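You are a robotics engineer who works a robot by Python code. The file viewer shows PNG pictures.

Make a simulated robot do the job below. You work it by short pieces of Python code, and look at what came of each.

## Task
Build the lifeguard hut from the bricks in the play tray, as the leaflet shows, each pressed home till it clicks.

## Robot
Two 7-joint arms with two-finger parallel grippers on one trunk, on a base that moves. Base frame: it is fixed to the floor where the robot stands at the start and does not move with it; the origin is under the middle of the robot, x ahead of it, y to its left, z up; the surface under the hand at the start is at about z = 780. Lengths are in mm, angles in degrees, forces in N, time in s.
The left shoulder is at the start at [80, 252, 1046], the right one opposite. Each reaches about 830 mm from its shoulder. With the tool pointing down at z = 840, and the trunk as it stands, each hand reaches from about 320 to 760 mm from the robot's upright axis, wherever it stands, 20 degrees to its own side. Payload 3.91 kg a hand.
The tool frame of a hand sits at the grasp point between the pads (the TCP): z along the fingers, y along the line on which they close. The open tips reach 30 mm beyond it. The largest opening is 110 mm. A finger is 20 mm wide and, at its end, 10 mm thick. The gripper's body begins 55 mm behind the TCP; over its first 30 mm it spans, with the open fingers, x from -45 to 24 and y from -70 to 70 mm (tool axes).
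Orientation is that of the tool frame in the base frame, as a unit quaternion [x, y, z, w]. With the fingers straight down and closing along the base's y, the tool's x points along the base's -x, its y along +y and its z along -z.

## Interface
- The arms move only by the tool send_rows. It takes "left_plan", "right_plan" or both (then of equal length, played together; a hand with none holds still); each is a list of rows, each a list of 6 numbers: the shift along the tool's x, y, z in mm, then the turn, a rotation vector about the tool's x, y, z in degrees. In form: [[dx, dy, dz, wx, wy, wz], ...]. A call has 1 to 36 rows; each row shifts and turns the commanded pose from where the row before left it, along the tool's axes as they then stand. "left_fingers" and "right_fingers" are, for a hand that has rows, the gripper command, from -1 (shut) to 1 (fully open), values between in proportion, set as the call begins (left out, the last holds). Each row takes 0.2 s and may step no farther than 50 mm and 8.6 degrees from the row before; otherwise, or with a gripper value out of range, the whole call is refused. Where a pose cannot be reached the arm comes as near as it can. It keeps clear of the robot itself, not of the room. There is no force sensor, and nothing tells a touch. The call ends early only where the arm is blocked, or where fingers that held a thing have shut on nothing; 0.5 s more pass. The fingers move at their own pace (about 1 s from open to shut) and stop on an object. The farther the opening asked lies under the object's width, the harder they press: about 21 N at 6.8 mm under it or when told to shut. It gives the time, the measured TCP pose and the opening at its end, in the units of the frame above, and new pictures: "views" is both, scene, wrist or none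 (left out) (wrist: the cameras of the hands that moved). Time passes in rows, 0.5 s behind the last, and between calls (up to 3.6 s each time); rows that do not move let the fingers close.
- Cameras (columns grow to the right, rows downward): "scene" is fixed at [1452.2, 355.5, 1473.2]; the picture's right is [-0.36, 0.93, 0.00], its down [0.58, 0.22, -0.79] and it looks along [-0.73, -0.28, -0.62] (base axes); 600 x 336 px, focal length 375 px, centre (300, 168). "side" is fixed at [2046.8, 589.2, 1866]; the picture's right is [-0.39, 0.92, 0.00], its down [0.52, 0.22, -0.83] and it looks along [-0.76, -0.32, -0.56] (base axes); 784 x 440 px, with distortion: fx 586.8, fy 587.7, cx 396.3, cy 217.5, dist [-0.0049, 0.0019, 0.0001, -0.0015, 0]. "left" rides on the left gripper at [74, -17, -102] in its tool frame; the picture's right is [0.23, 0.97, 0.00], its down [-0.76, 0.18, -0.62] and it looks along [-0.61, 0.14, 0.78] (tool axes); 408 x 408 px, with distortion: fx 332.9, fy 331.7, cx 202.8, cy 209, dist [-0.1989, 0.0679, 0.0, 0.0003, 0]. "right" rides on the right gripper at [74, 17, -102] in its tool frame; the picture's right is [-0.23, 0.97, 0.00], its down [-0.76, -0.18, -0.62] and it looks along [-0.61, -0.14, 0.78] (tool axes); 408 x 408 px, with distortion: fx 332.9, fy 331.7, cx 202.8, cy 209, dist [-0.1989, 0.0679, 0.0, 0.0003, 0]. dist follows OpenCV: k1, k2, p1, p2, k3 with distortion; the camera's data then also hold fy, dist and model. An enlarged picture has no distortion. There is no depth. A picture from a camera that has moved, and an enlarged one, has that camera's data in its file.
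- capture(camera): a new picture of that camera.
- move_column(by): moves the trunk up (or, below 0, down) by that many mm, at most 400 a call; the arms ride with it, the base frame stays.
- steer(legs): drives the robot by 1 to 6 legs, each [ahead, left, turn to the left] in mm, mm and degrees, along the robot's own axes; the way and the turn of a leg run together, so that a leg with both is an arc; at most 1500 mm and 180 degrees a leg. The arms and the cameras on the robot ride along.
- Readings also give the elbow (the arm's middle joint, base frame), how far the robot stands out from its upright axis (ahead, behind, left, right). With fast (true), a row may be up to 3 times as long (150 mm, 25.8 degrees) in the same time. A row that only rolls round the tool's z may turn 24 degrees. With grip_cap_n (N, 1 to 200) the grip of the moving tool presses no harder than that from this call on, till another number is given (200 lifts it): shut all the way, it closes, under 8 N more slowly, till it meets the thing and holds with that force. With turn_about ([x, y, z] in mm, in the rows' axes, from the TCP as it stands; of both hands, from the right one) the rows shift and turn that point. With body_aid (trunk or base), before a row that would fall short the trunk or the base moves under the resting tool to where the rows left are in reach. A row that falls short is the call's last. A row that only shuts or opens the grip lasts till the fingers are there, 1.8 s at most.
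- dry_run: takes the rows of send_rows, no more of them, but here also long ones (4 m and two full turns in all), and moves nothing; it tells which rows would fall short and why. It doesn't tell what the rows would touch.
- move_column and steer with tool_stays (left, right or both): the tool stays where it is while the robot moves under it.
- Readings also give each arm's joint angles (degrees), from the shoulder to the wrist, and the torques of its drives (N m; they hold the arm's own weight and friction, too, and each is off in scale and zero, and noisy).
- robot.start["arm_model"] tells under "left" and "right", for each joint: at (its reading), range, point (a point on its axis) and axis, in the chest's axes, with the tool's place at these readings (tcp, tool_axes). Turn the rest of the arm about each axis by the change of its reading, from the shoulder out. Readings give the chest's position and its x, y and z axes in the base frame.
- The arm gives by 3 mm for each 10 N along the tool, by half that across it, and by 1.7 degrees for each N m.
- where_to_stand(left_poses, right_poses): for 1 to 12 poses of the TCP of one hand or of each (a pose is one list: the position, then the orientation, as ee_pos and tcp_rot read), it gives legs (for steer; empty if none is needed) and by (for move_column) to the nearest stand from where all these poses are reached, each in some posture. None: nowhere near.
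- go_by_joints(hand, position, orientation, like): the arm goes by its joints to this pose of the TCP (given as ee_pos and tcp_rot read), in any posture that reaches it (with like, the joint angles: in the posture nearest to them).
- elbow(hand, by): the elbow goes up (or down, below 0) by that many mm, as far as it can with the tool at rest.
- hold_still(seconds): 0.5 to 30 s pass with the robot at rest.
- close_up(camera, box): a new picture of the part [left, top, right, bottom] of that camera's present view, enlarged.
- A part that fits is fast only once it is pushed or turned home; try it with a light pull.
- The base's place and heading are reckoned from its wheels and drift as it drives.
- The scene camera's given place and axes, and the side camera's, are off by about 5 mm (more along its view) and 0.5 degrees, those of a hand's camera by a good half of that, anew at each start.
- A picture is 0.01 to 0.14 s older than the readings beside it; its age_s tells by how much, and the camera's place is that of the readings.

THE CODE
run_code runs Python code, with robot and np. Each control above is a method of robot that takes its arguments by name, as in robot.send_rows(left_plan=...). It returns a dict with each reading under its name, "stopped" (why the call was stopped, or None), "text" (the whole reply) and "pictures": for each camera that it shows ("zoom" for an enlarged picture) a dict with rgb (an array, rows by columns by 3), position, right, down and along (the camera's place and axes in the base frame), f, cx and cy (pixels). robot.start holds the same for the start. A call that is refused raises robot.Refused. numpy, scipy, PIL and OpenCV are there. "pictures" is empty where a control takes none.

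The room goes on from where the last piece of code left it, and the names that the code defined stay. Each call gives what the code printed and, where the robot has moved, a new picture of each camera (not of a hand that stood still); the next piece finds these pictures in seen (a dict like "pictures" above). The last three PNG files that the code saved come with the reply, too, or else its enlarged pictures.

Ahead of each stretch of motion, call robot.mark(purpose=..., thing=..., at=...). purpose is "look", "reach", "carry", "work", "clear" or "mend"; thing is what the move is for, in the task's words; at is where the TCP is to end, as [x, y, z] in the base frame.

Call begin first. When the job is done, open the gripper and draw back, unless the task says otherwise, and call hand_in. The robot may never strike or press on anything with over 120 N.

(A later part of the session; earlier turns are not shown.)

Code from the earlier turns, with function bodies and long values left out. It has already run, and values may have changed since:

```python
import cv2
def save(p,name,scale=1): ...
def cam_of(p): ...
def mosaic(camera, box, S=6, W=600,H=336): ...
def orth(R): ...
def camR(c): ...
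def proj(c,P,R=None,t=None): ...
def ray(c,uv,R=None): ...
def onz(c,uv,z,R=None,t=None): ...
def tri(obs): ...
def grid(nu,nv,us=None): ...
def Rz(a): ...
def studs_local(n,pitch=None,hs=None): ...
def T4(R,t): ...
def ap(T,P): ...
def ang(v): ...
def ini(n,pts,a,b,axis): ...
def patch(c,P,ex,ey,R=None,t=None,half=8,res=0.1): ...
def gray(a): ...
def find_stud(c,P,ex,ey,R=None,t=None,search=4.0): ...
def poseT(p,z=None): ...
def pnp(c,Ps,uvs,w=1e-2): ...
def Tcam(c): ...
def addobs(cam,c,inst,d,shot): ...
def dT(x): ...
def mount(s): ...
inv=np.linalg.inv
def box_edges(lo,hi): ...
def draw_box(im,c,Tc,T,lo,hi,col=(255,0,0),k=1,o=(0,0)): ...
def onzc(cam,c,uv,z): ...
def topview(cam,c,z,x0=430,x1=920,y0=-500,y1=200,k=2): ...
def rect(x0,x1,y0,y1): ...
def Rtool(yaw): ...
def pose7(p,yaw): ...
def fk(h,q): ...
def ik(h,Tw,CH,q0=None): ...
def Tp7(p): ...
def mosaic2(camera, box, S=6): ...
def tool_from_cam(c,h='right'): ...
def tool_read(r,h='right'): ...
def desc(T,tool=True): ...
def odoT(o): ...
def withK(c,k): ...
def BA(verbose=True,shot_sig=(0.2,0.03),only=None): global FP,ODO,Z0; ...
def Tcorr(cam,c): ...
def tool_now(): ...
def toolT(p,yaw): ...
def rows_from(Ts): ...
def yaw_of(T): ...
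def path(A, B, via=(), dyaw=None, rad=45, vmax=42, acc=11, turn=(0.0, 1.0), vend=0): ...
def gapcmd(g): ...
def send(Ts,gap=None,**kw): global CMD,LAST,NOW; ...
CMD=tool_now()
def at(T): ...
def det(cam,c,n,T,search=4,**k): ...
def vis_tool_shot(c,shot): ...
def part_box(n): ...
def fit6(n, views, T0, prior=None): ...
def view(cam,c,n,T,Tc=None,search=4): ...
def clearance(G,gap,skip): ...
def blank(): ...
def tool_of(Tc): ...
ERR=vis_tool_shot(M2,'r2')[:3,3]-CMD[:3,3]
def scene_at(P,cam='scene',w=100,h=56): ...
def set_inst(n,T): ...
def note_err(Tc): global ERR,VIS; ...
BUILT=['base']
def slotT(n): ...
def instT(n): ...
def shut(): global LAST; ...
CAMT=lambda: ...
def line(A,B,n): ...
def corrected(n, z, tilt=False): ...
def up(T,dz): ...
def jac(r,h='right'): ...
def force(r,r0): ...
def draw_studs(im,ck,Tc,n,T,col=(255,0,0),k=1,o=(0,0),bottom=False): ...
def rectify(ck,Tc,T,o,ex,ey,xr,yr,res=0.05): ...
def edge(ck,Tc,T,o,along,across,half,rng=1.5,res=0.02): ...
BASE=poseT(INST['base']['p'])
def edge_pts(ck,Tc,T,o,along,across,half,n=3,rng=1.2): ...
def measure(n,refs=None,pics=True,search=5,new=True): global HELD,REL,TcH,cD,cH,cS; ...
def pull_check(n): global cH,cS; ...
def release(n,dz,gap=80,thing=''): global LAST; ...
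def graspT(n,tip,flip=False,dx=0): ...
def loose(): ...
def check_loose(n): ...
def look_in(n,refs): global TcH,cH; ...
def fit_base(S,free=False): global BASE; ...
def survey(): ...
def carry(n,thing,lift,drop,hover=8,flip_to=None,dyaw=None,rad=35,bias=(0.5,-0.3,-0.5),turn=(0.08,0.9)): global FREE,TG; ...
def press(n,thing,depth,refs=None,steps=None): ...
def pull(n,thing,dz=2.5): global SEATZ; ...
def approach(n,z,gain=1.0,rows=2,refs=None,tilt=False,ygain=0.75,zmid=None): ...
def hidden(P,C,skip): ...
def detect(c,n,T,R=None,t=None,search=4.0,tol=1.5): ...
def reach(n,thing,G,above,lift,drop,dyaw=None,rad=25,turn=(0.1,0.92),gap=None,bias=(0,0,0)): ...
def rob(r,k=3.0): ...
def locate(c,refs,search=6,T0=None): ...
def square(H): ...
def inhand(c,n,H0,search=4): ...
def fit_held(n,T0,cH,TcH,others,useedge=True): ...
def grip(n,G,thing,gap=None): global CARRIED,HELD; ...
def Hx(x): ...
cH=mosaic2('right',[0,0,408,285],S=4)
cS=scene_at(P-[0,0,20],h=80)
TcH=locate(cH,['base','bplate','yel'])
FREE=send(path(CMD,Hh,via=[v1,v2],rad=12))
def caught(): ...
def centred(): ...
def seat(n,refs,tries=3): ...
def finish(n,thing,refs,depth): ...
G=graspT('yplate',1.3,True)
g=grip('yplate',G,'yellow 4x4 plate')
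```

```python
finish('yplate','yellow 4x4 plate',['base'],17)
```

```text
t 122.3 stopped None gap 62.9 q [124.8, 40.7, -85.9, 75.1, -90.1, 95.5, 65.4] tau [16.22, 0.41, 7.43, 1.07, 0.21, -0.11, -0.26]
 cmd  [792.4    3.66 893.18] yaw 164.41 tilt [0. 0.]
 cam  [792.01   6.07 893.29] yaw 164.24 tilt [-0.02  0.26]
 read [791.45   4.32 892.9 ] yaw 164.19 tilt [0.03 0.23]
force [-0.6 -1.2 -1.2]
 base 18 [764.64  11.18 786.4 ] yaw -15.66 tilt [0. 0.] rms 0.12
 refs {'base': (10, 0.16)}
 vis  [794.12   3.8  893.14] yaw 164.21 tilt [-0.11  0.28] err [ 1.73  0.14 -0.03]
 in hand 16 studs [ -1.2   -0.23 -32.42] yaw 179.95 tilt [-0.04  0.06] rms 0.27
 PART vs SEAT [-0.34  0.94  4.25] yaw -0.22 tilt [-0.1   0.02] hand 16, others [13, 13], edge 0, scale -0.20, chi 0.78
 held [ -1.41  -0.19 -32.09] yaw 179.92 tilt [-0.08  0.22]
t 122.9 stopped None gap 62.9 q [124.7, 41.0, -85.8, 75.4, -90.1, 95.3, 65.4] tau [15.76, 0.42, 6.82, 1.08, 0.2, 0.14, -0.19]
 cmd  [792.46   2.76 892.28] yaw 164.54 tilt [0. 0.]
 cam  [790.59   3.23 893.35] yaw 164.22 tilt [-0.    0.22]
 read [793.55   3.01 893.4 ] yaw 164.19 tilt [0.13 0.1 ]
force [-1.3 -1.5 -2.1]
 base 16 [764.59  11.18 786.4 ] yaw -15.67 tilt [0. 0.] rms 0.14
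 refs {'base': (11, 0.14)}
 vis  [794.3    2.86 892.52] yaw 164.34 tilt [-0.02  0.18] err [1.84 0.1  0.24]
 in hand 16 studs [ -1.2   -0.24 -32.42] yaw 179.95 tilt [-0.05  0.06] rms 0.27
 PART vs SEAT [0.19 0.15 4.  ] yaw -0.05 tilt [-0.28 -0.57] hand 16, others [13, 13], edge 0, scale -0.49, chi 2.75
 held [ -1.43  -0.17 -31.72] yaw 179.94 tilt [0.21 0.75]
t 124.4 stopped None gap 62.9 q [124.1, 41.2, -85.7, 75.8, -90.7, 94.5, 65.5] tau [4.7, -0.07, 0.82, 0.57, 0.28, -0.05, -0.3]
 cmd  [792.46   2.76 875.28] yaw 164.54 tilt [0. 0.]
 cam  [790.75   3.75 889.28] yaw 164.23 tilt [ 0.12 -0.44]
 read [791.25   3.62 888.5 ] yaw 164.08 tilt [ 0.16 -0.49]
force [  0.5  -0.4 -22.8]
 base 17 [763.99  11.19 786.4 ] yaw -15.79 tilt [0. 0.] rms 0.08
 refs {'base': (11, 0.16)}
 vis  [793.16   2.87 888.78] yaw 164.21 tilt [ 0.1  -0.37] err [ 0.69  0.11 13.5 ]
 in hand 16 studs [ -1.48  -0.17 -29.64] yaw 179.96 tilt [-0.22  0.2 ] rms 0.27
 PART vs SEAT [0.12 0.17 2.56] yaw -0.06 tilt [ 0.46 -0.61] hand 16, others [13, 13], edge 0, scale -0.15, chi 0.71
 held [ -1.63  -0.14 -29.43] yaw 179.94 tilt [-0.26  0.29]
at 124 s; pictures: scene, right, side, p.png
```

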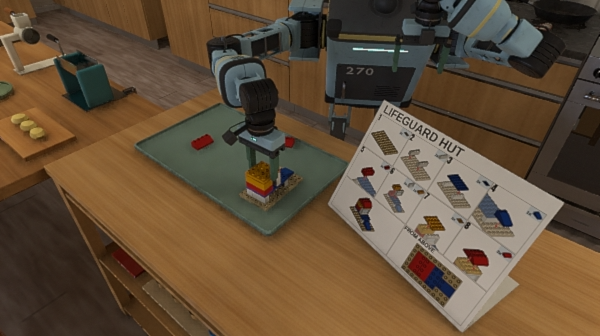

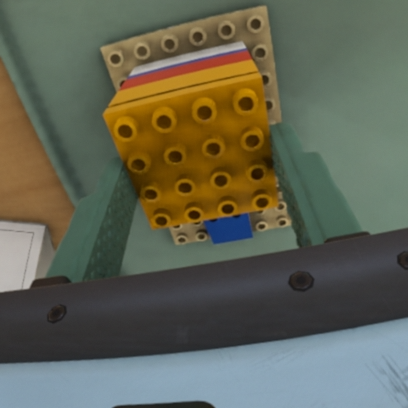

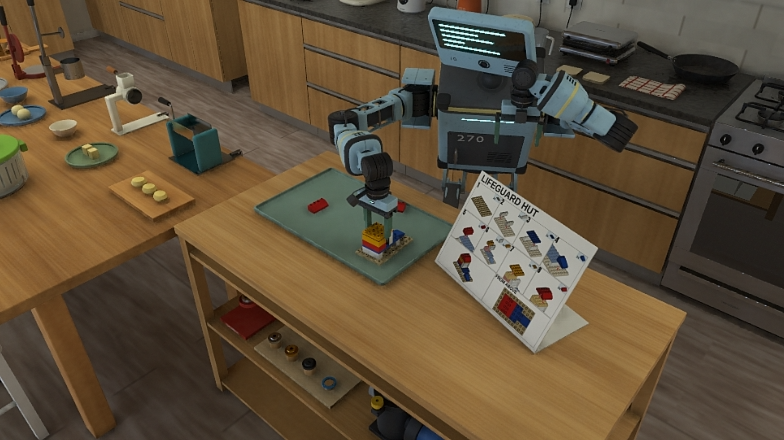

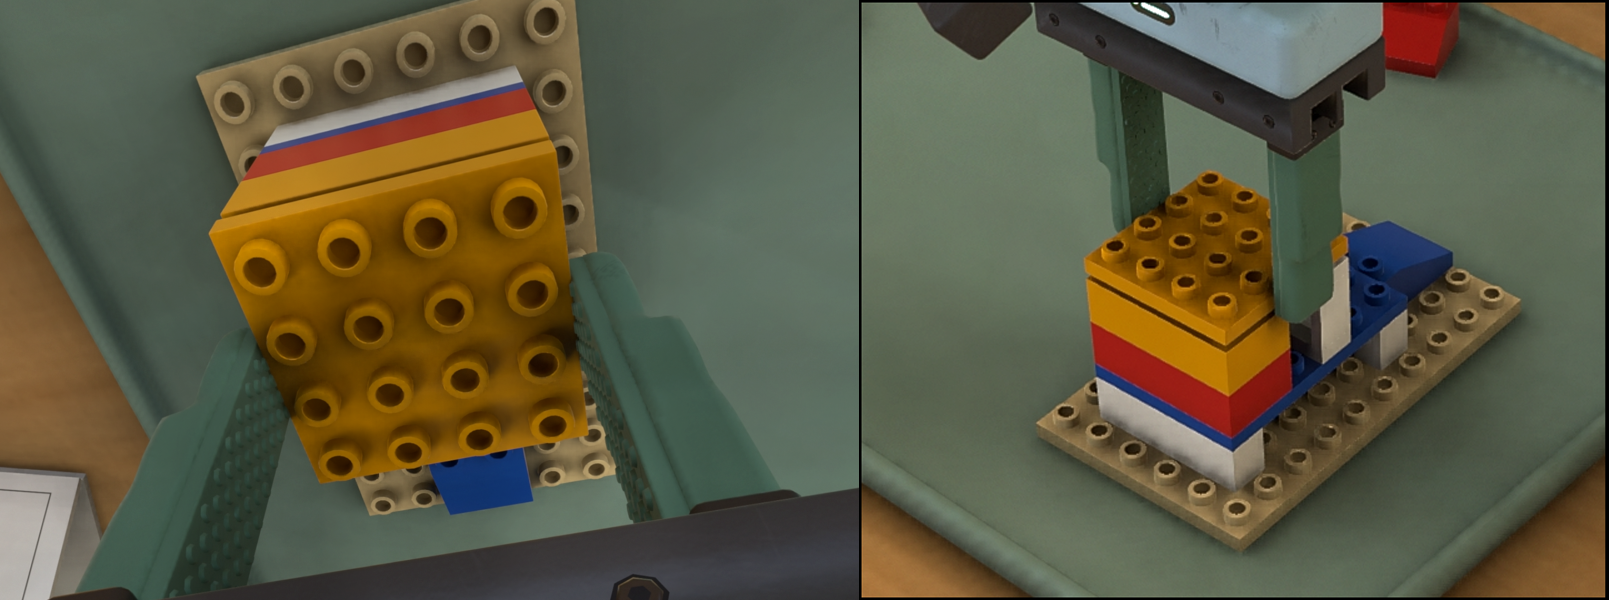

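```python
ZF=VIS[2,3]; bx=BASE[:3,0]
robot.mark(purpose='work',thing='yellow 4x4 plate: press home with the fingertips',at=at(toolT(ap(BASE,[33,0,81.2+30])[0],164.3)))
B=CMD.copy(); B[2,3]=ZF+0.3; send(line(CMD,B,3))
A=up(CMD,17.5)
send([CMD]+path(CMD,A),gap=71)
LAST=robot.send_rows(right_plan=[[0,0,0,0,0,0]],right_fingers=gapcmd(38)); print(LAST['right_finger_gap'])
def measure_free(n,refs,z0):
    global cH,cS,cD,TcH,REL
    P=(BASE@slotT(n))[:3,3]; cS=scene_at(P*0.7+BASE[:3,3]*0.3,h=80); cD=scene_at(P+[0,0,10],'side'); cH=mosaic2('right',[0,0,408,285],S=4)
    fit_base(cS); TcH=locate(cH,refs); note_err(TcH); T0=up(BASE@slotT(n),z0)
    vs=[view('right',cH,n,T0,TcH,search=3),view('scene',cS,n,T0),view('side',cD,n,T0)]
    T,e=fit6(n,vs,T0,[1,1,5,2,2,1]); REL=inv(BASE@slotT(n))@T; print(' PART vs SEAT',desc(REL,False),[len(v[2]) for v in vs],round(e,2))
    T,e=fit6(n,vs[1:],T0,[.01,.01,5,2,2,.01]); print(' fixed cameras, height only',desc(inv(BASE@slotT(n))@T,False),round(e,2))
    print(' tips in base frame',ap(inv(BASE)@VIS,[0,0,30]).round(2))
    a=cv2.resize(np.clip(cH['rgb']*1.25,0,255).astype(np.uint8),(859,600),interpolation=cv2.INTER_AREA); b=cv2.resize(np.clip(cS['rgb']*1.4,0,255).astype(np.uint8),(750,600),interpolation=cv2.INTER_CUBIC)
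    save(np.hstack([a,b]),'p.png')
measure_free('yplate',['base'],2.5)
```

```text
t 125.4 stopped None gap 62.9 q [124.2, 41.3, -85.6, 75.7, -90.4, 94.8, 65.3] tau [15.63, 0.06, 6.79, 0.23, -0.02, 0.09, -0.13]
 cmd  [792.46   2.76 889.08] yaw 164.54 tilt [0. 0.]
 cam  [791.22   3.33 889.28] yaw 164.28 tilt [0.26 0.01]
 read [792.14   1.61 889.2 ] yaw 164.19 tilt [ 0.32 -0.16]
t 126.9 stopped None gap 70.9 q [125.6, 41.2, -84.9, 75.6, -89.8, 96.6, 65.4] tau [17.52, -0.32, 8.0, 0.46, 0.2, 0.04, -0.25]
 cmd  [792.46   2.76 906.58] yaw 164.54 tilt [0. 0.]
 cam  [790.73   3.28 905.99] yaw 164.25 tilt [0.27 0.01]
 read [790.55   3.02 906.3 ] yaw 164.19 tilt [ 0.32 -0.16]
38.0
 base 18 [764.32  10.56 786.4 ] yaw -15.65 tilt [0. 0.] rms 0.14
 refs {'base': (13, 0.24)}
 vis  [793.14   1.66 906.24] yaw 164.33 tilt [0.27 0.01] err [ 0.67 -1.1  -0.34]
 PART vs SEAT [0.22 0.15 2.52] yaw -0.05 tilt [ 0.42 -0.71] [12, 11, 11] 0.25
 fixed cameras, height only [-0.    0.    2.44] yaw -0.00 tilt [ 0.36 -0.71] 0.11
 tips in base frame [[30.11 -0.66 89.84]]
at 128 s; pictures: scene, right, side, p.png
```

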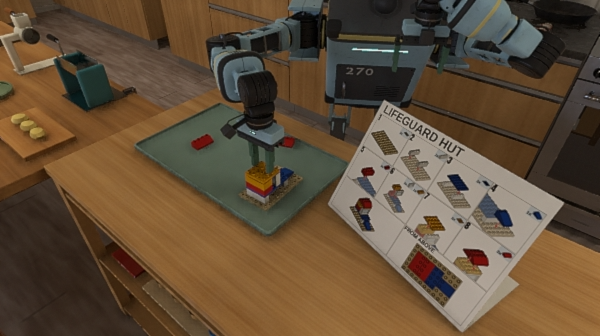

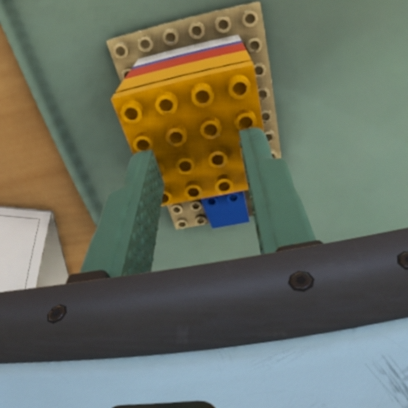

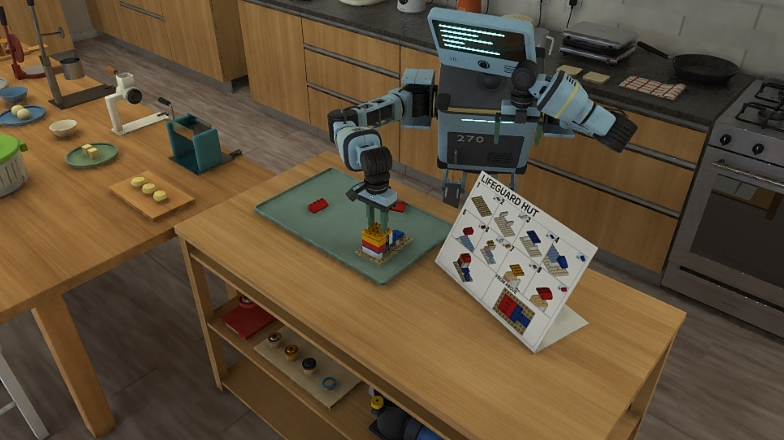

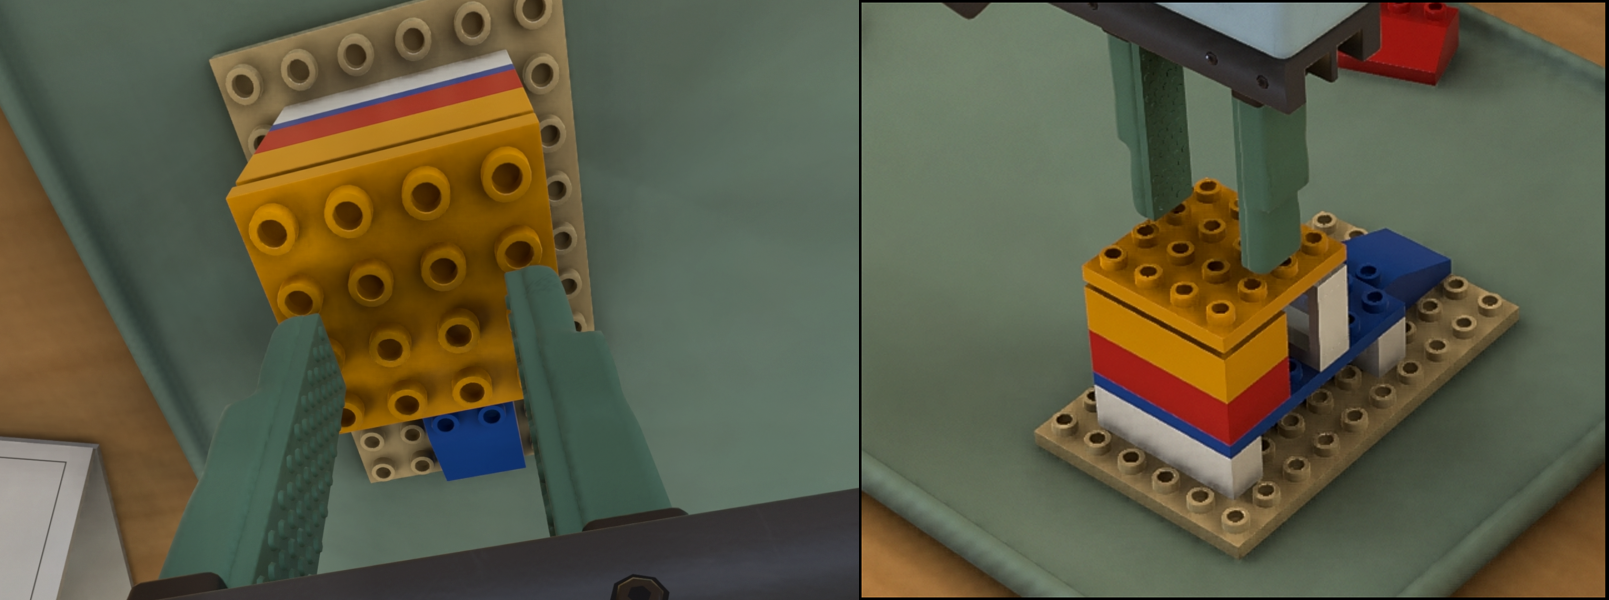

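```python
A=CMD.copy(); A[:3,3]+=BASE[:3,:3]@np.array([3.6,0.6,-4.5]); B=A.copy(); B[:3,3]+=BASE[:3,:3]@np.array([1.2,0,-26])
send(line(CMD,A,2)+line(A,B,8)[1:]); print('force',force(LAST,FREE))
measure_free('yplate',['base'],0.5)
```

```text
t 129.8 stopped None gap 38.0 q [124.7, 40.3, -85.0, 73.8, -90.8, 95.9, 64.3] tau [-2.29, -3.73, -3.42, 1.03, 0.51, -1.32, -0.17]
 cmd  [797.25   2.04 876.08] yaw 164.54 tilt [0. 0.]
 cam  [794.12   3.41 899.51] yaw 164.33 tilt [-0.04 -0.23]
 read [793.85   3.   898.5 ] yaw 164.30 tilt [ 0.07 -0.36]
force [  4.5   6.6 -37.8]
 base 18 [764.7   10.66 786.4 ] yaw -15.65 tilt [-0.  0.] rms 0.11
 refs {'base': (11, 0.16)}
 vis  [796.56   2.1  899.35] yaw 164.43 tilt [-0.09 -0.29] err [-0.69  0.06 23.27]
 PART vs SEAT [0.16 0.2  0.04] yaw -0.04 tilt [ 0.02 -0.04] [11, 9, 9] 0.22
 fixed cameras, height only [-0.    0.01 -0.11] yaw -0.00 tilt [-0.05 -0.12] 0.17
 tips in base frame [[33.15  0.35 82.95]]
at 130 s; pictures: scene, right, left, side, p.png
```

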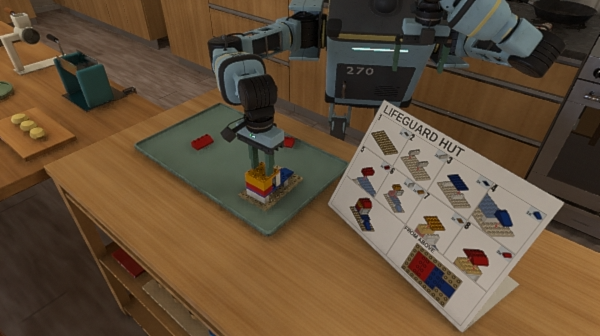

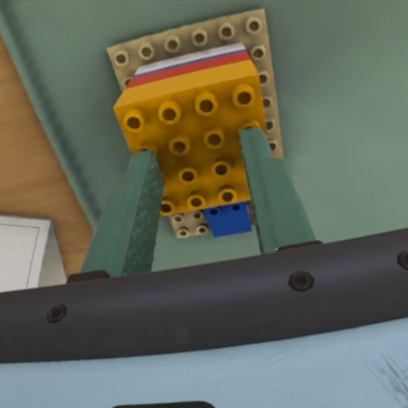

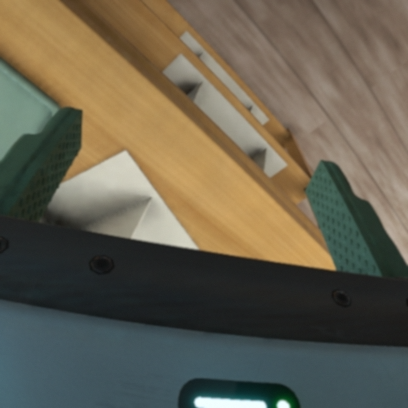

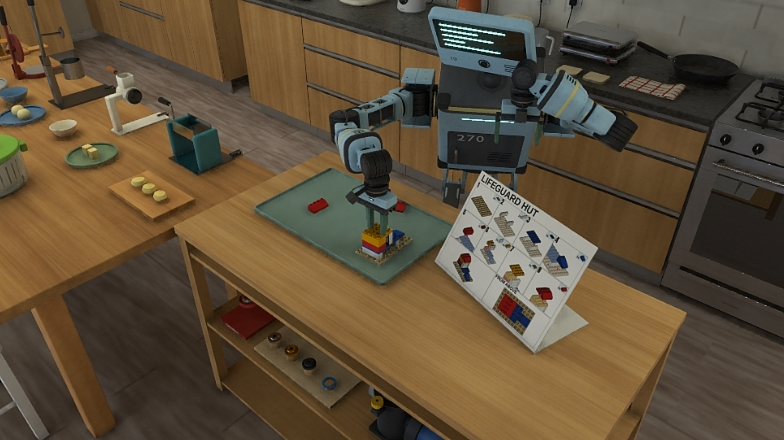

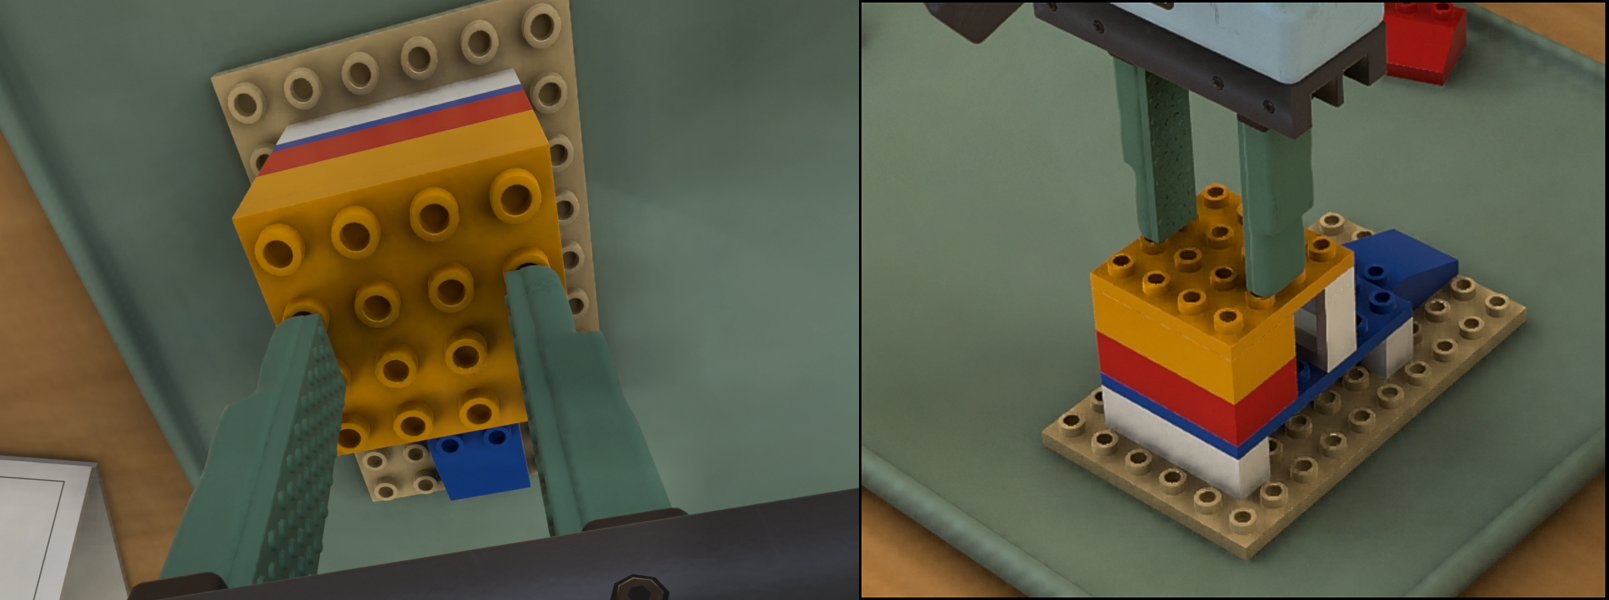

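```python
BUILT.append('yplate'); CARRIED=None
robot.mark(purpose='clear',thing='yellow 4x4 plate',at=at(up(A,2)))
send(line(CMD,up(A,2),4))
G=graspT('rsB',6.5,True,dx=-0.5); print(clearance(G,78,['rsB']))
reach('rsB','first red roof slope',G,25,22,50,rad=20,turn=(0.08,0.9),bias=(1.0,-0.4,-0.3),gap=78)
S=survey(); look_in('rsB',['rsB'])
```

```text
t 131.0 stopped None gap 38.0 q [125.2, 40.5, -84.6, 74.3, -90.3, 96.8, 64.5] tau [17.49, -0.23, 8.07, 0.51, 0.19, -0.07, -0.21]
 cmd  [796.09   2.37 904.08] yaw 164.54 tilt [0. 0.]
 cam  [794.17   3.58 904.69] yaw 164.46 tilt [0.19 0.14]
 read [794.14   2.5  903.4 ] yaw 164.30 tilt [0.02 0.11]
{}
13 every row is in reach
t 133.7 stopped None gap 77.8 q [119.5, 68.1, -87.2, 134.8, -91.4, 90.4, 78.0] tau [9.97, 0.5, 6.99, 0.63, 0.14, -0.11, -0.24]
 cmd  [557.73 -40.33 848.2 ] yaw -176.17 tilt [0. 0.]
 cam  [555.95 -40.34 847.17] yaw -176.22 tilt [0.14 0.18]
 read [556.33 -38.57 847.3 ] yaw -176.28 tilt [0.11 0.12]
 base 18 [764.67  10.71 786.4 ] yaw -15.65 tilt [ 0. -0.] rms 0.13
  built bplate 1 [0.01 0.02]
  built bslope 1 [0.07 0.05]
  built yplate 16 [-0.01  0.1 ]
 scene sees rsB 3 [-0.06  0.  ]
 refs {'rsB': (4, 0.06)}
 vis  [558.31 -40.13 848.  ] yaw -176.24 tilt [0.13 0.17] err [ 0.59  0.2  -0.2 ]
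 part in tool [ -1.05   0.77 -61.59] yaw -179.93 tilt [0.14 0.16]
at 134 s; pictures: scene, right, left, side, p.png
```

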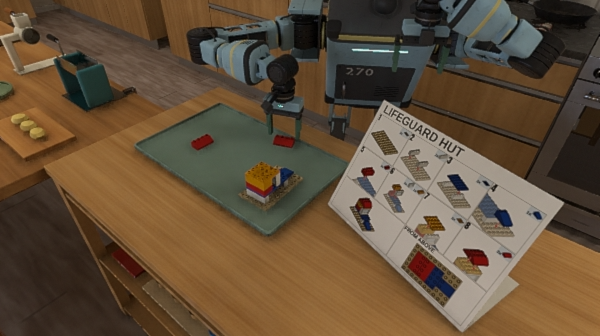

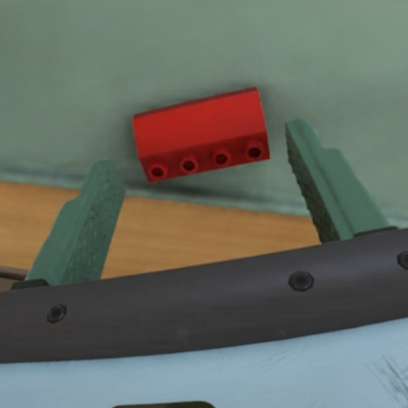

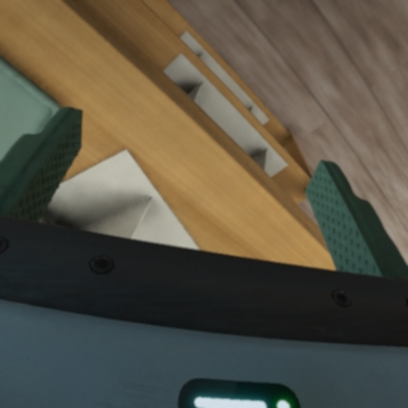

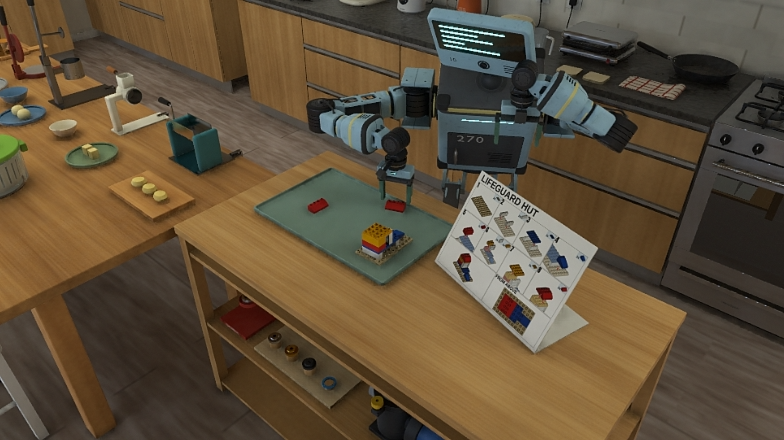

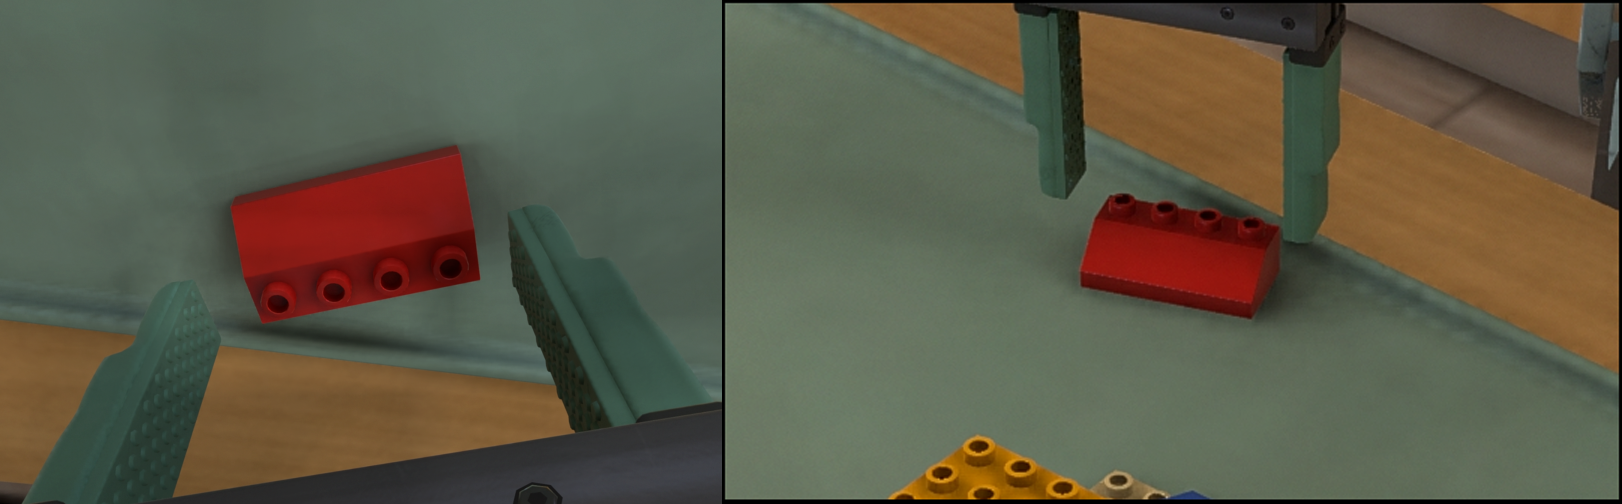

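```python
g=grip('rsB',G,'first red roof slope')
if 58<g<66:
    carry('rsB','first red roof slope',92,18,rad=35,hover=7.8,bias=(1.5,-0.9,-0.7),turn=(0.1,0.85)); measure('rsB',refs=['base','yplate'])
```

```text
t 135.0 stopped None gap 77.8 q [116.1, 68.2, -88.8, 134.2, -95.6, 87.8, 77.5] tau [9.4, 0.61, 7.09, 0.94, 0.03, -0.12, -0.16]
 cmd  [558.26 -40.89 823.06] yaw -176.17 tilt [0. 0.]
 cam  [557.39 -39.73 822.74] yaw -176.22 tilt [0.15 0.16]
 read [558.02 -40.98 821.9 ] yaw -176.28 tilt [0.23 0.12]
t 135.9 gap 62.8 None
 in hand 4 studs [  0.42  -0.21 -36.9 ] yaw -179.99 tilt [0.12 0.01] rms 0.13
target [811.22  -2.62 900.1 ] yaw 164.34 tilt [ 0.12 -0.03]
14 every row is in reach
t 138.9 stopped None gap 62.8 q [125.8, 38.9, -85.6, 69.5, -90.1, 96.5, 61.6] tau [18.47, -0.14, 8.0, 0.86, 0.19, -0.03, -0.18]
 cmd  [809.72  -1.72 908.6 ] yaw 164.34 tilt [0. 0.]
 cam  [807.63  -0.76 908.31] yaw 164.24 tilt [0.   0.18]
 read [808.02  -3.07 907.9 ] yaw 164.19 tilt [0.02 0.11]
 base 19 [764.69  10.74 786.4 ] yaw -15.63 tilt [0. 0.] rms 0.14
 refs {'base': (13, 0.22), 'yplate': (4, 0.19)}
 vis  [810.49  -2.26 908.02] yaw 164.27 tilt [0.11 0.1 ] err [ 0.77 -0.54 -0.58]
 in hand 4 studs [  0.47  -0.27 -36.97] yaw 179.99 tilt [0.14 0.01] rms 0.13
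 PART vs SEAT [-0.9   0.11  8.  ] yaw -0.10 tilt [-0.13  0.12] hand 4, others [3, 2], edge 0, scale -0.13, chi 2.33
 held [  0.43  -0.24 -36.82] yaw -180.00 tilt [0.21 0.01]
at 139 s; pictures: scene, right, side, p.png
```

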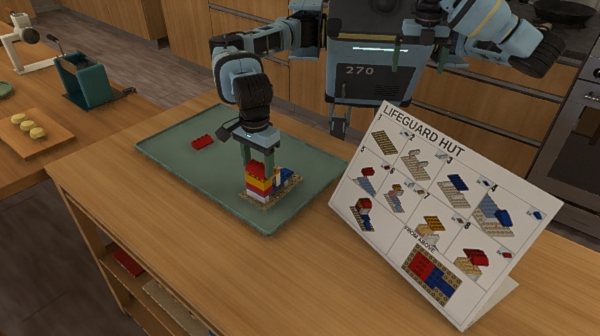

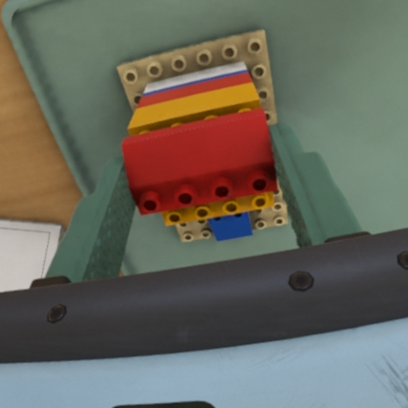

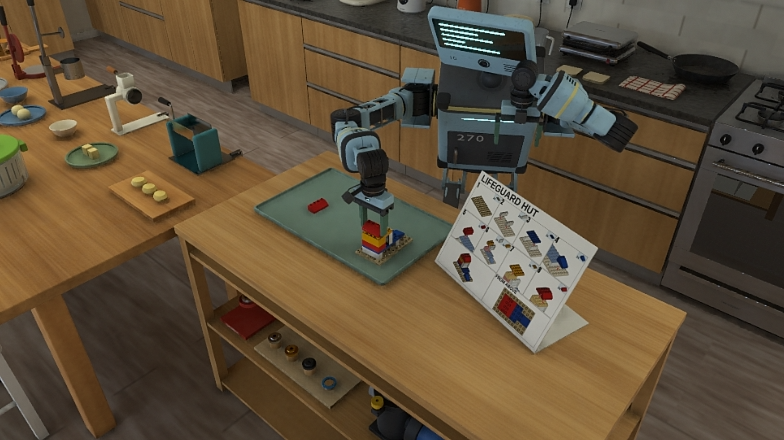

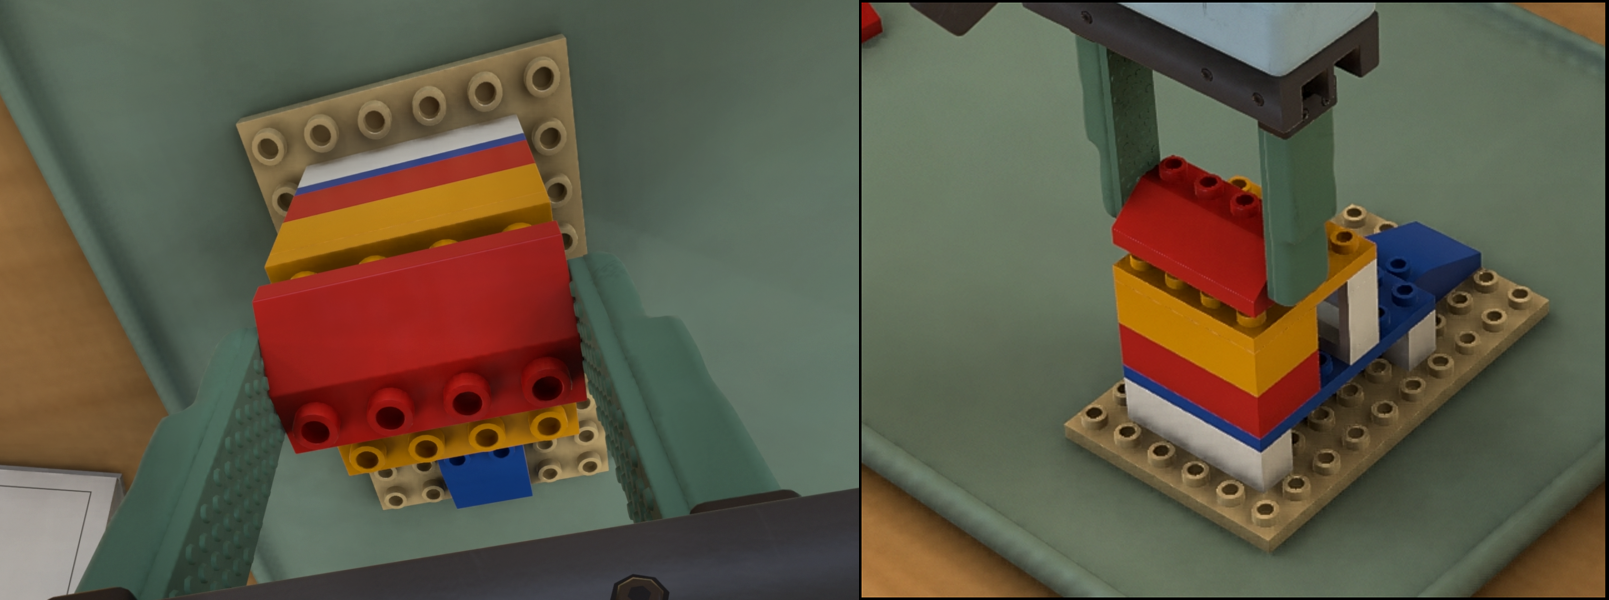

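```python
finish('rsB','first red roof slope',['base','yplate'],17)
```

```text
t 139.7 stopped None gap 62.8 q [125.4, 38.9, -85.7, 69.3, -90.3, 96.1, 61.3] tau [17.51, -0.43, 7.74, 0.39, 0.13, -0.07, -0.23]
 cmd  [810.43  -2.02 903.99] yaw 164.40 tilt [0. 0.]
 cam  [808.46  -1.47 903.92] yaw 164.20 tilt [0.04 0.17]
 read [809.22  -2.28 902.9 ] yaw 164.30 tilt [0.13 0.1 ]
force [ 1.5  0.6 -2. ]
 base 20 [764.69  10.75 786.4 ] yaw -15.63 tilt [0. 0.] rms 0.13
 refs {'base': (12, 0.24), 'yplate': (4, 0.2)}
 vis  [811.53  -2.7  903.79] yaw 164.28 tilt [0.14 0.1 ] err [ 1.1  -0.69 -0.21]
 in hand 4 studs [  0.46  -0.27 -36.97] yaw 179.99 tilt [0.14 0.01] rms 0.13
 PART vs SEAT [ 0.39 -0.06  3.97] yaw -0.06 tilt [-0.1   0.13] hand 4, others [2, 2], edge 0, scale -0.30, chi 1.52
 held [  0.25  -0.2  -36.62] yaw -179.97 tilt [0.21 0.01]
t 140.5 stopped None gap 62.8 q [125.3, 39.1, -85.7, 69.7, -90.4, 95.9, 61.6] tau [16.95, -0.39, 7.01, 0.52, 0.22, 0.13, -0.23]
 cmd  [810.11  -1.86 903.49] yaw 164.44 tilt [0. 0.]
 cam  [807.46  -1.57 903.42] yaw 164.21 tilt [-0.01 -0.06]
 read [808.42  -2.17 902.2 ] yaw 164.19 tilt [0. 0.]
force [ 0.4  0.2 -3. ]
 base 18 [764.48  10.42 786.4 ] yaw -15.74 tilt [-0.  0.] rms 0.14
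 refs {'base': (12, 0.2), 'yplate': (4, 0.2)}
 vis  [810.82  -2.97 903.37] yaw 164.22 tilt [ 0.18 -0.02] err [ 0.71 -1.1  -0.12]
 in hand 4 studs [  0.46  -0.28 -36.97] yaw 179.99 tilt [0.14 0.01] rms 0.13
 PART vs SEAT [-0.09  0.02  3.46] yaw -0.01 tilt [-0.03  0.02] hand 4, others [2, 2], edge 0, scale -0.24, chi 0.78
 held [  0.31  -0.22 -36.71] yaw -179.98 tilt [0.21 0.01]
t 142.1 stopped None gap 62.8 q [124.8, 39.1, -85.7, 69.8, -91.0, 95.2, 61.7] tau [6.21, -3.38, 1.57, 1.36, 0.84, -0.59, -0.21]
 cmd  [810.11  -1.86 886.49] yaw 164.44 tilt [0. 0.]
 cam  [807.54  -2.33 899.56] yaw 164.20 tilt [-0.06 -0.44]
 read [808.12  -1.87 898.4 ] yaw 164.19 tilt [-0.08 -0.57]
force [  1.3   5.6 -23. ]
 base 17 [764.5   10.48 786.4 ] yaw -15.74 tilt [-0.  0.] rms 0.12
 refs {'base': (12, 0.27), 'yplate': (4, 0.21)}
 vis  [810.57  -2.83 899.42] yaw 164.15 tilt [ 0.14 -0.53] err [ 0.46 -0.97 12.92]
 in hand 4 studs [  0.4   -0.25 -36.49] yaw -179.96 tilt [0.11 0.01] rms 0.12
 PART vs SEAT [-0.03  0.07 -0.06] yaw -0.09 tilt [ 0.13 -0.47] hand 4, others [3, 2], edge 0, scale -0.19, chi 0.75
 held [  0.28  -0.21 -36.28] yaw -179.98 tilt [0.15 0.01]
t 143.3 stopped None gap 63.0 q [125.0, 39.1, -85.5, 69.7, -90.6, 95.9, 61.6] tau [18.86, -0.97, 8.09, 0.46, 0.2, -0.01, -0.22]
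 cmd  [810.11  -1.86 902.42] yaw 164.44 tilt [0. 0.]
 cam  [807.9   -2.15 900.63] yaw 164.27 tilt [-0.08  0.06]
 read [809.22  -1.48 899.8 ] yaw 164.19 tilt [-0.1   0.13]
force [1.4 1.2 0.1]
 part vs seat under pull [-0.04  0.03 -0.23] yaw -0.10 tilt [ 0.11 -0.38] 16
 in hand 4 studs [  0.35  -0.27 -36.33] yaw -179.94 tilt [0.1  0.01] rms 0.09
 base 19 [764.7   10.61 788.44] yaw -15.61 tilt [-0.09  0.45] rms 0.13
 base corners lifted by [2.78 1.64 1.3  2.44]
at 143 s; pictures: scene, right, side, p.png
```

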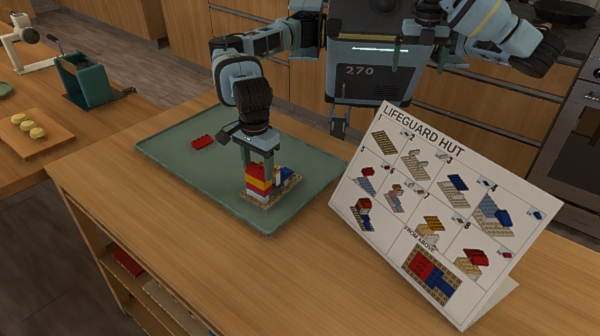

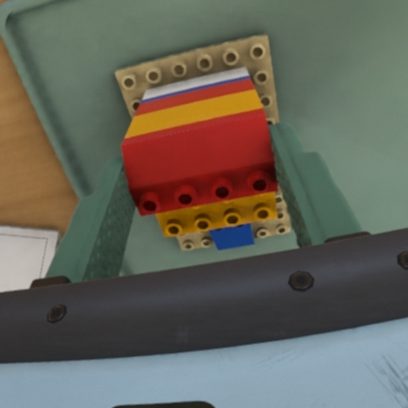

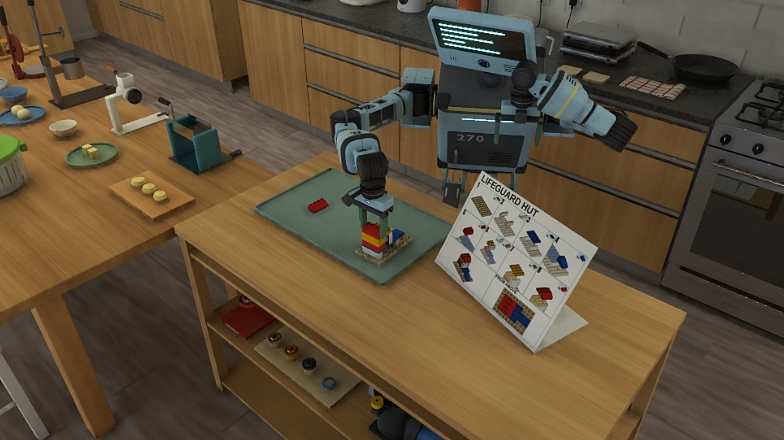

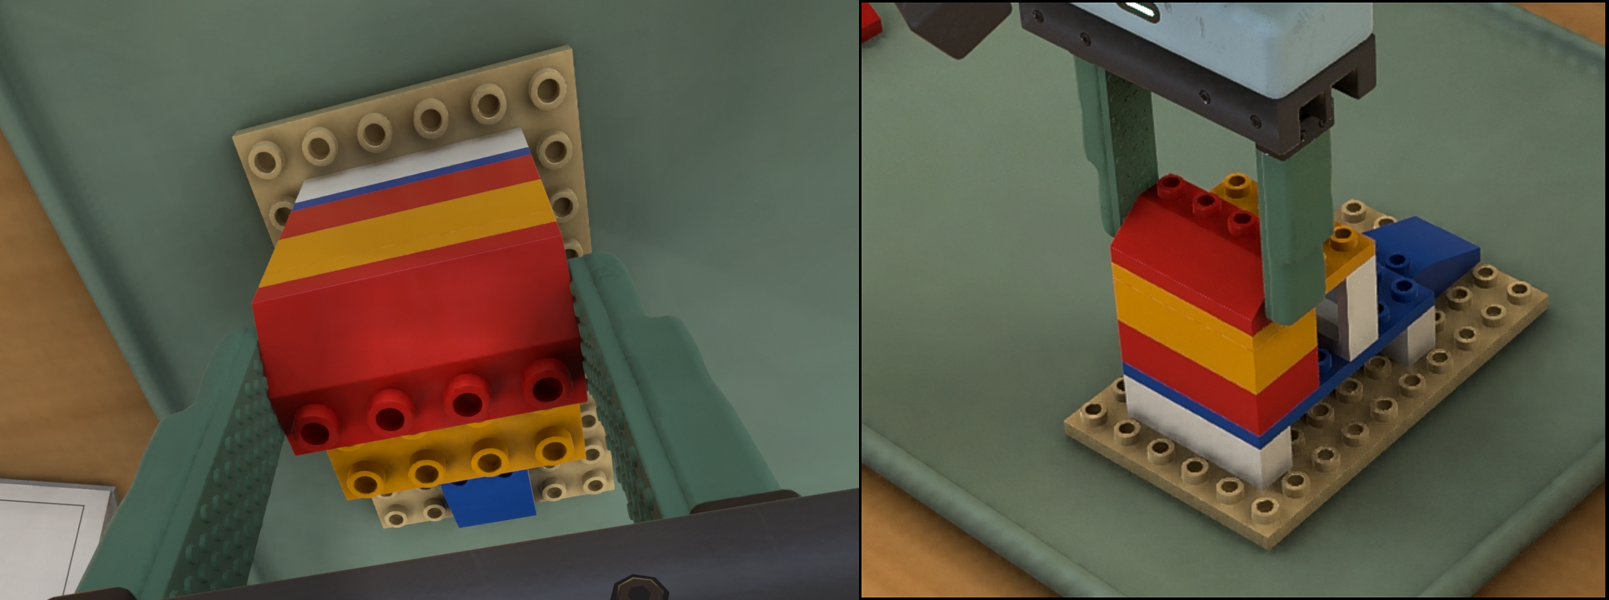

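```python
release('rsB',-2.2,gap=78,thing='first red roof slope'); CARRIED=None
G=graspT('rsA',6.8,True,dx=-0.5)
reach('rsA','second red roof slope',G,25,48,50,rad=20,turn=(0.11,0.93),bias=(0.6,-0.6,0))
S=survey(); look_in('rsA',['rsA'])
```

```text
t 144.2 stopped None gap 63.0 q [124.8, 39.0, -85.5, 69.7, -90.7, 95.6, 61.6] tau [17.47, 0.58, 7.13, 0.86, 0.11, 0.02, -0.2]
 cmd  [810.11  -1.86 900.22] yaw 164.44 tilt [0. 0.]
 cam  [808.25  -0.82 898.48] yaw 164.22 tilt [ 0.07 -0.06]
 read [810.02  -1.38 900.1 ] yaw 164.19 tilt [-0.03 -0.23]
gap 77.9 None
19 every row is in reach
t 149.1 stopped None gap 77.9 q [114.4, 89.7, -83.3, 104.9, -90.6, 88.0, -40.1] tau [7.72, 2.81, 8.62, 0.87, 0.16, 0.01, -0.18]
 cmd  [ 657.51 -275.85  848.2 ] yaw -109.75 tilt [0. 0.]
 cam  [ 654.73 -275.93  847.14] yaw -109.53 tilt [ 0.05 -0.01]
 read [ 655.5  -276.39  845.6 ] yaw -109.77 tilt [0. 0.]
 base 19 [764.8  11.3 786.4] yaw -15.61 tilt [-0. -0.] rms 0.13
  built bplate 1 [-0.05  0.02]
  built bslope 1 [-0.01  0.04]
  built yplate 4 [-0.02  0.06]
  built rsB 4 [-0.15  0.1 ]
 scene sees rsA 4 [ 0.02 -0.02]
 refs {'rsA': (4, 0.09)}
 vis  [ 657.59 -275.94  846.68] yaw -109.55 tilt [ 0.05 -0.04] err [ 0.09 -0.09 -1.52]
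 part in tool [ -0.13   0.63 -60.28] yaw 179.81 tilt [-0.02 -0.06]
at 149 s; pictures: scene, right, side, p.png
```

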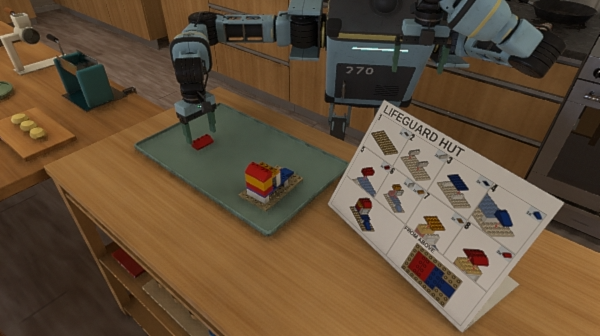

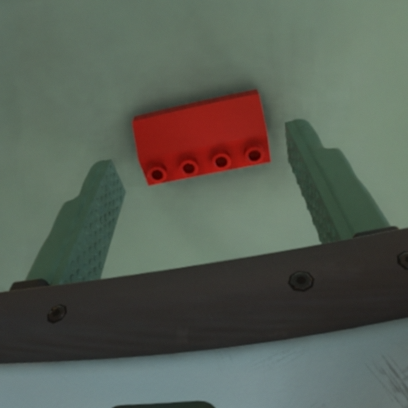

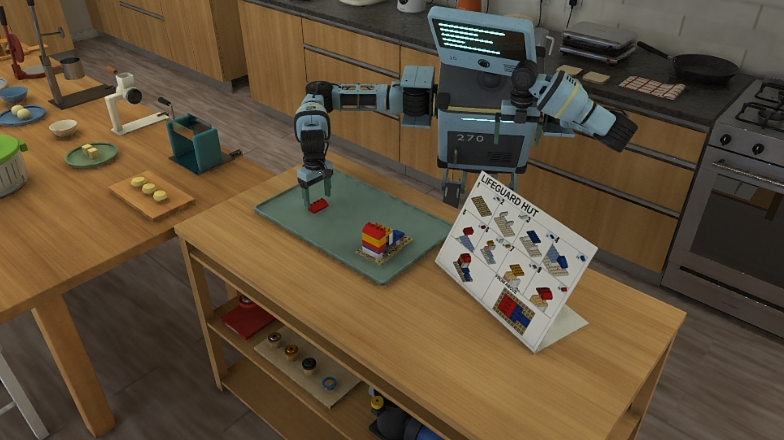

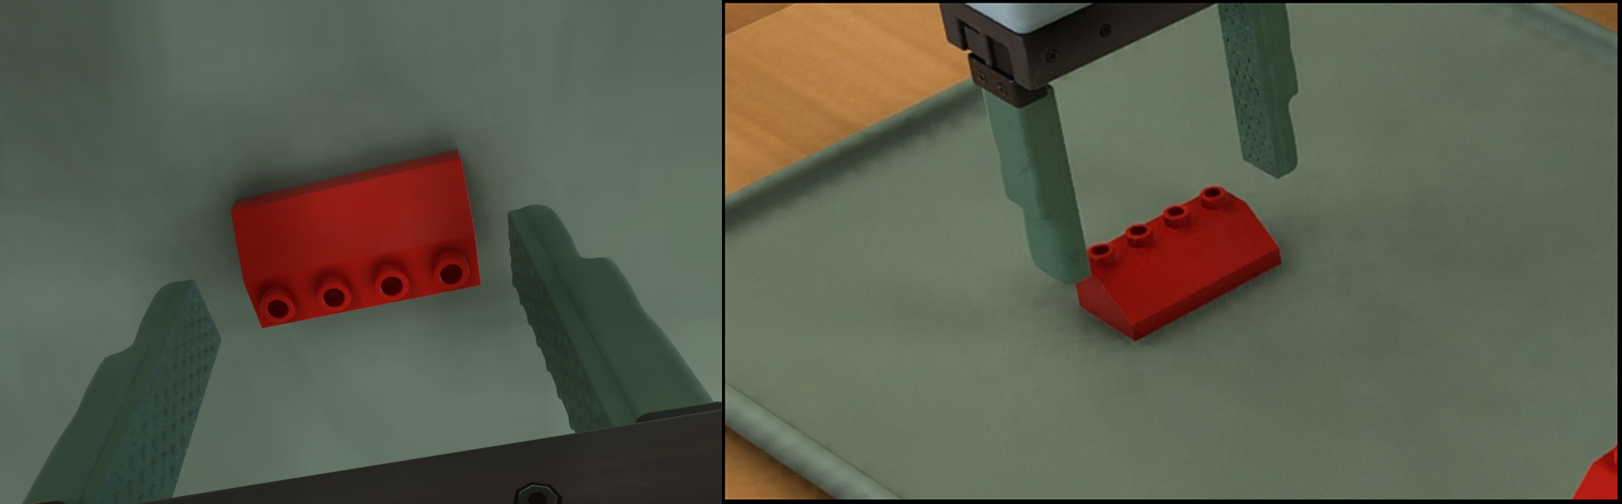

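```python
ERR[2]=-0.8
g=grip('rsA',G,'second red roof slope')
if 58<g<66:
    carry('rsA','second red roof slope',98,26,rad=24,hover=8,bias=np.array([0.7,-0.2,-0.7])+4.2*BASE[:3,0],turn=(0.06,0.8),dyaw=94); measure('rsA',refs=['base','bplate','rsB'])
```

```text
t 150.4 stopped None gap 77.9 q [111.7, 89.4, -84.8, 104.4, -91.7, 84.0, -40.2] tau [7.23, 2.7, 8.09, 0.56, 0.1, -0.14, -0.15]
 cmd  [ 658.03 -276.38  823.84] yaw -109.75 tilt [0. 0.]
 cam  [ 655.71 -278.23  823.16] yaw -109.59 tilt [-0.08 -0.05]
 read [ 656.01 -275.89  820.6 ] yaw -109.77 tilt [0. 0.]
t 151.4 gap 63.0 None
 in hand 4 studs [ -0.78  -0.19 -35.75] yaw -179.98 tilt [ 0.09 -0.01] rms 0.19
target [781.03   7.02 898.94] yaw -15.62 tilt [-0.08  0.03]
21 every row is in reach
t 155.9 stopped None gap 63.0 q [121.7, 42.1, -79.1, 80.7, -92.9, 99.4, -110.7] tau [16.81, -0.59, 8.04, 0.99, 0.11, -0.14, -0.16]
 cmd  [776.29   8.35 907.64] yaw -15.62 tilt [0. 0.]
 cam  [774.27   9.83 905.1 ] yaw -15.86 tilt [ 0.02 -0.27]
 read [773.68   9.11 904.8 ] yaw -16.04 tilt [ 0.1  -0.13]
 base 18 [764.8   11.27 786.4 ] yaw -15.61 tilt [-0.  0.] rms 0.14
 refs {'base': (7, 0.57), 'bplate': (8, 0.2), 'rsB': (4, 0.2)}
 vis  [774.57   9.   905.4 ] yaw -15.92 tilt [ 0.1  -0.13] err [-1.71  0.65 -2.25]
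 in hand 4 studs [ -0.74  -0.22 -35.67] yaw -179.99 tilt [ 0.11 -0.01] rms 0.16
 PART vs SEAT [ 6.96 -0.37  6.96] yaw -0.38 tilt [-0.16  0.12] hand 4, others [4, 4], edge 0, scale -0.41, chi 0.84
 held [ -1.04  -0.16 -35.24] yaw 179.93 tilt [ 0.04 -0.02]
at 156 s; pictures: scene, right, side, p.png
```

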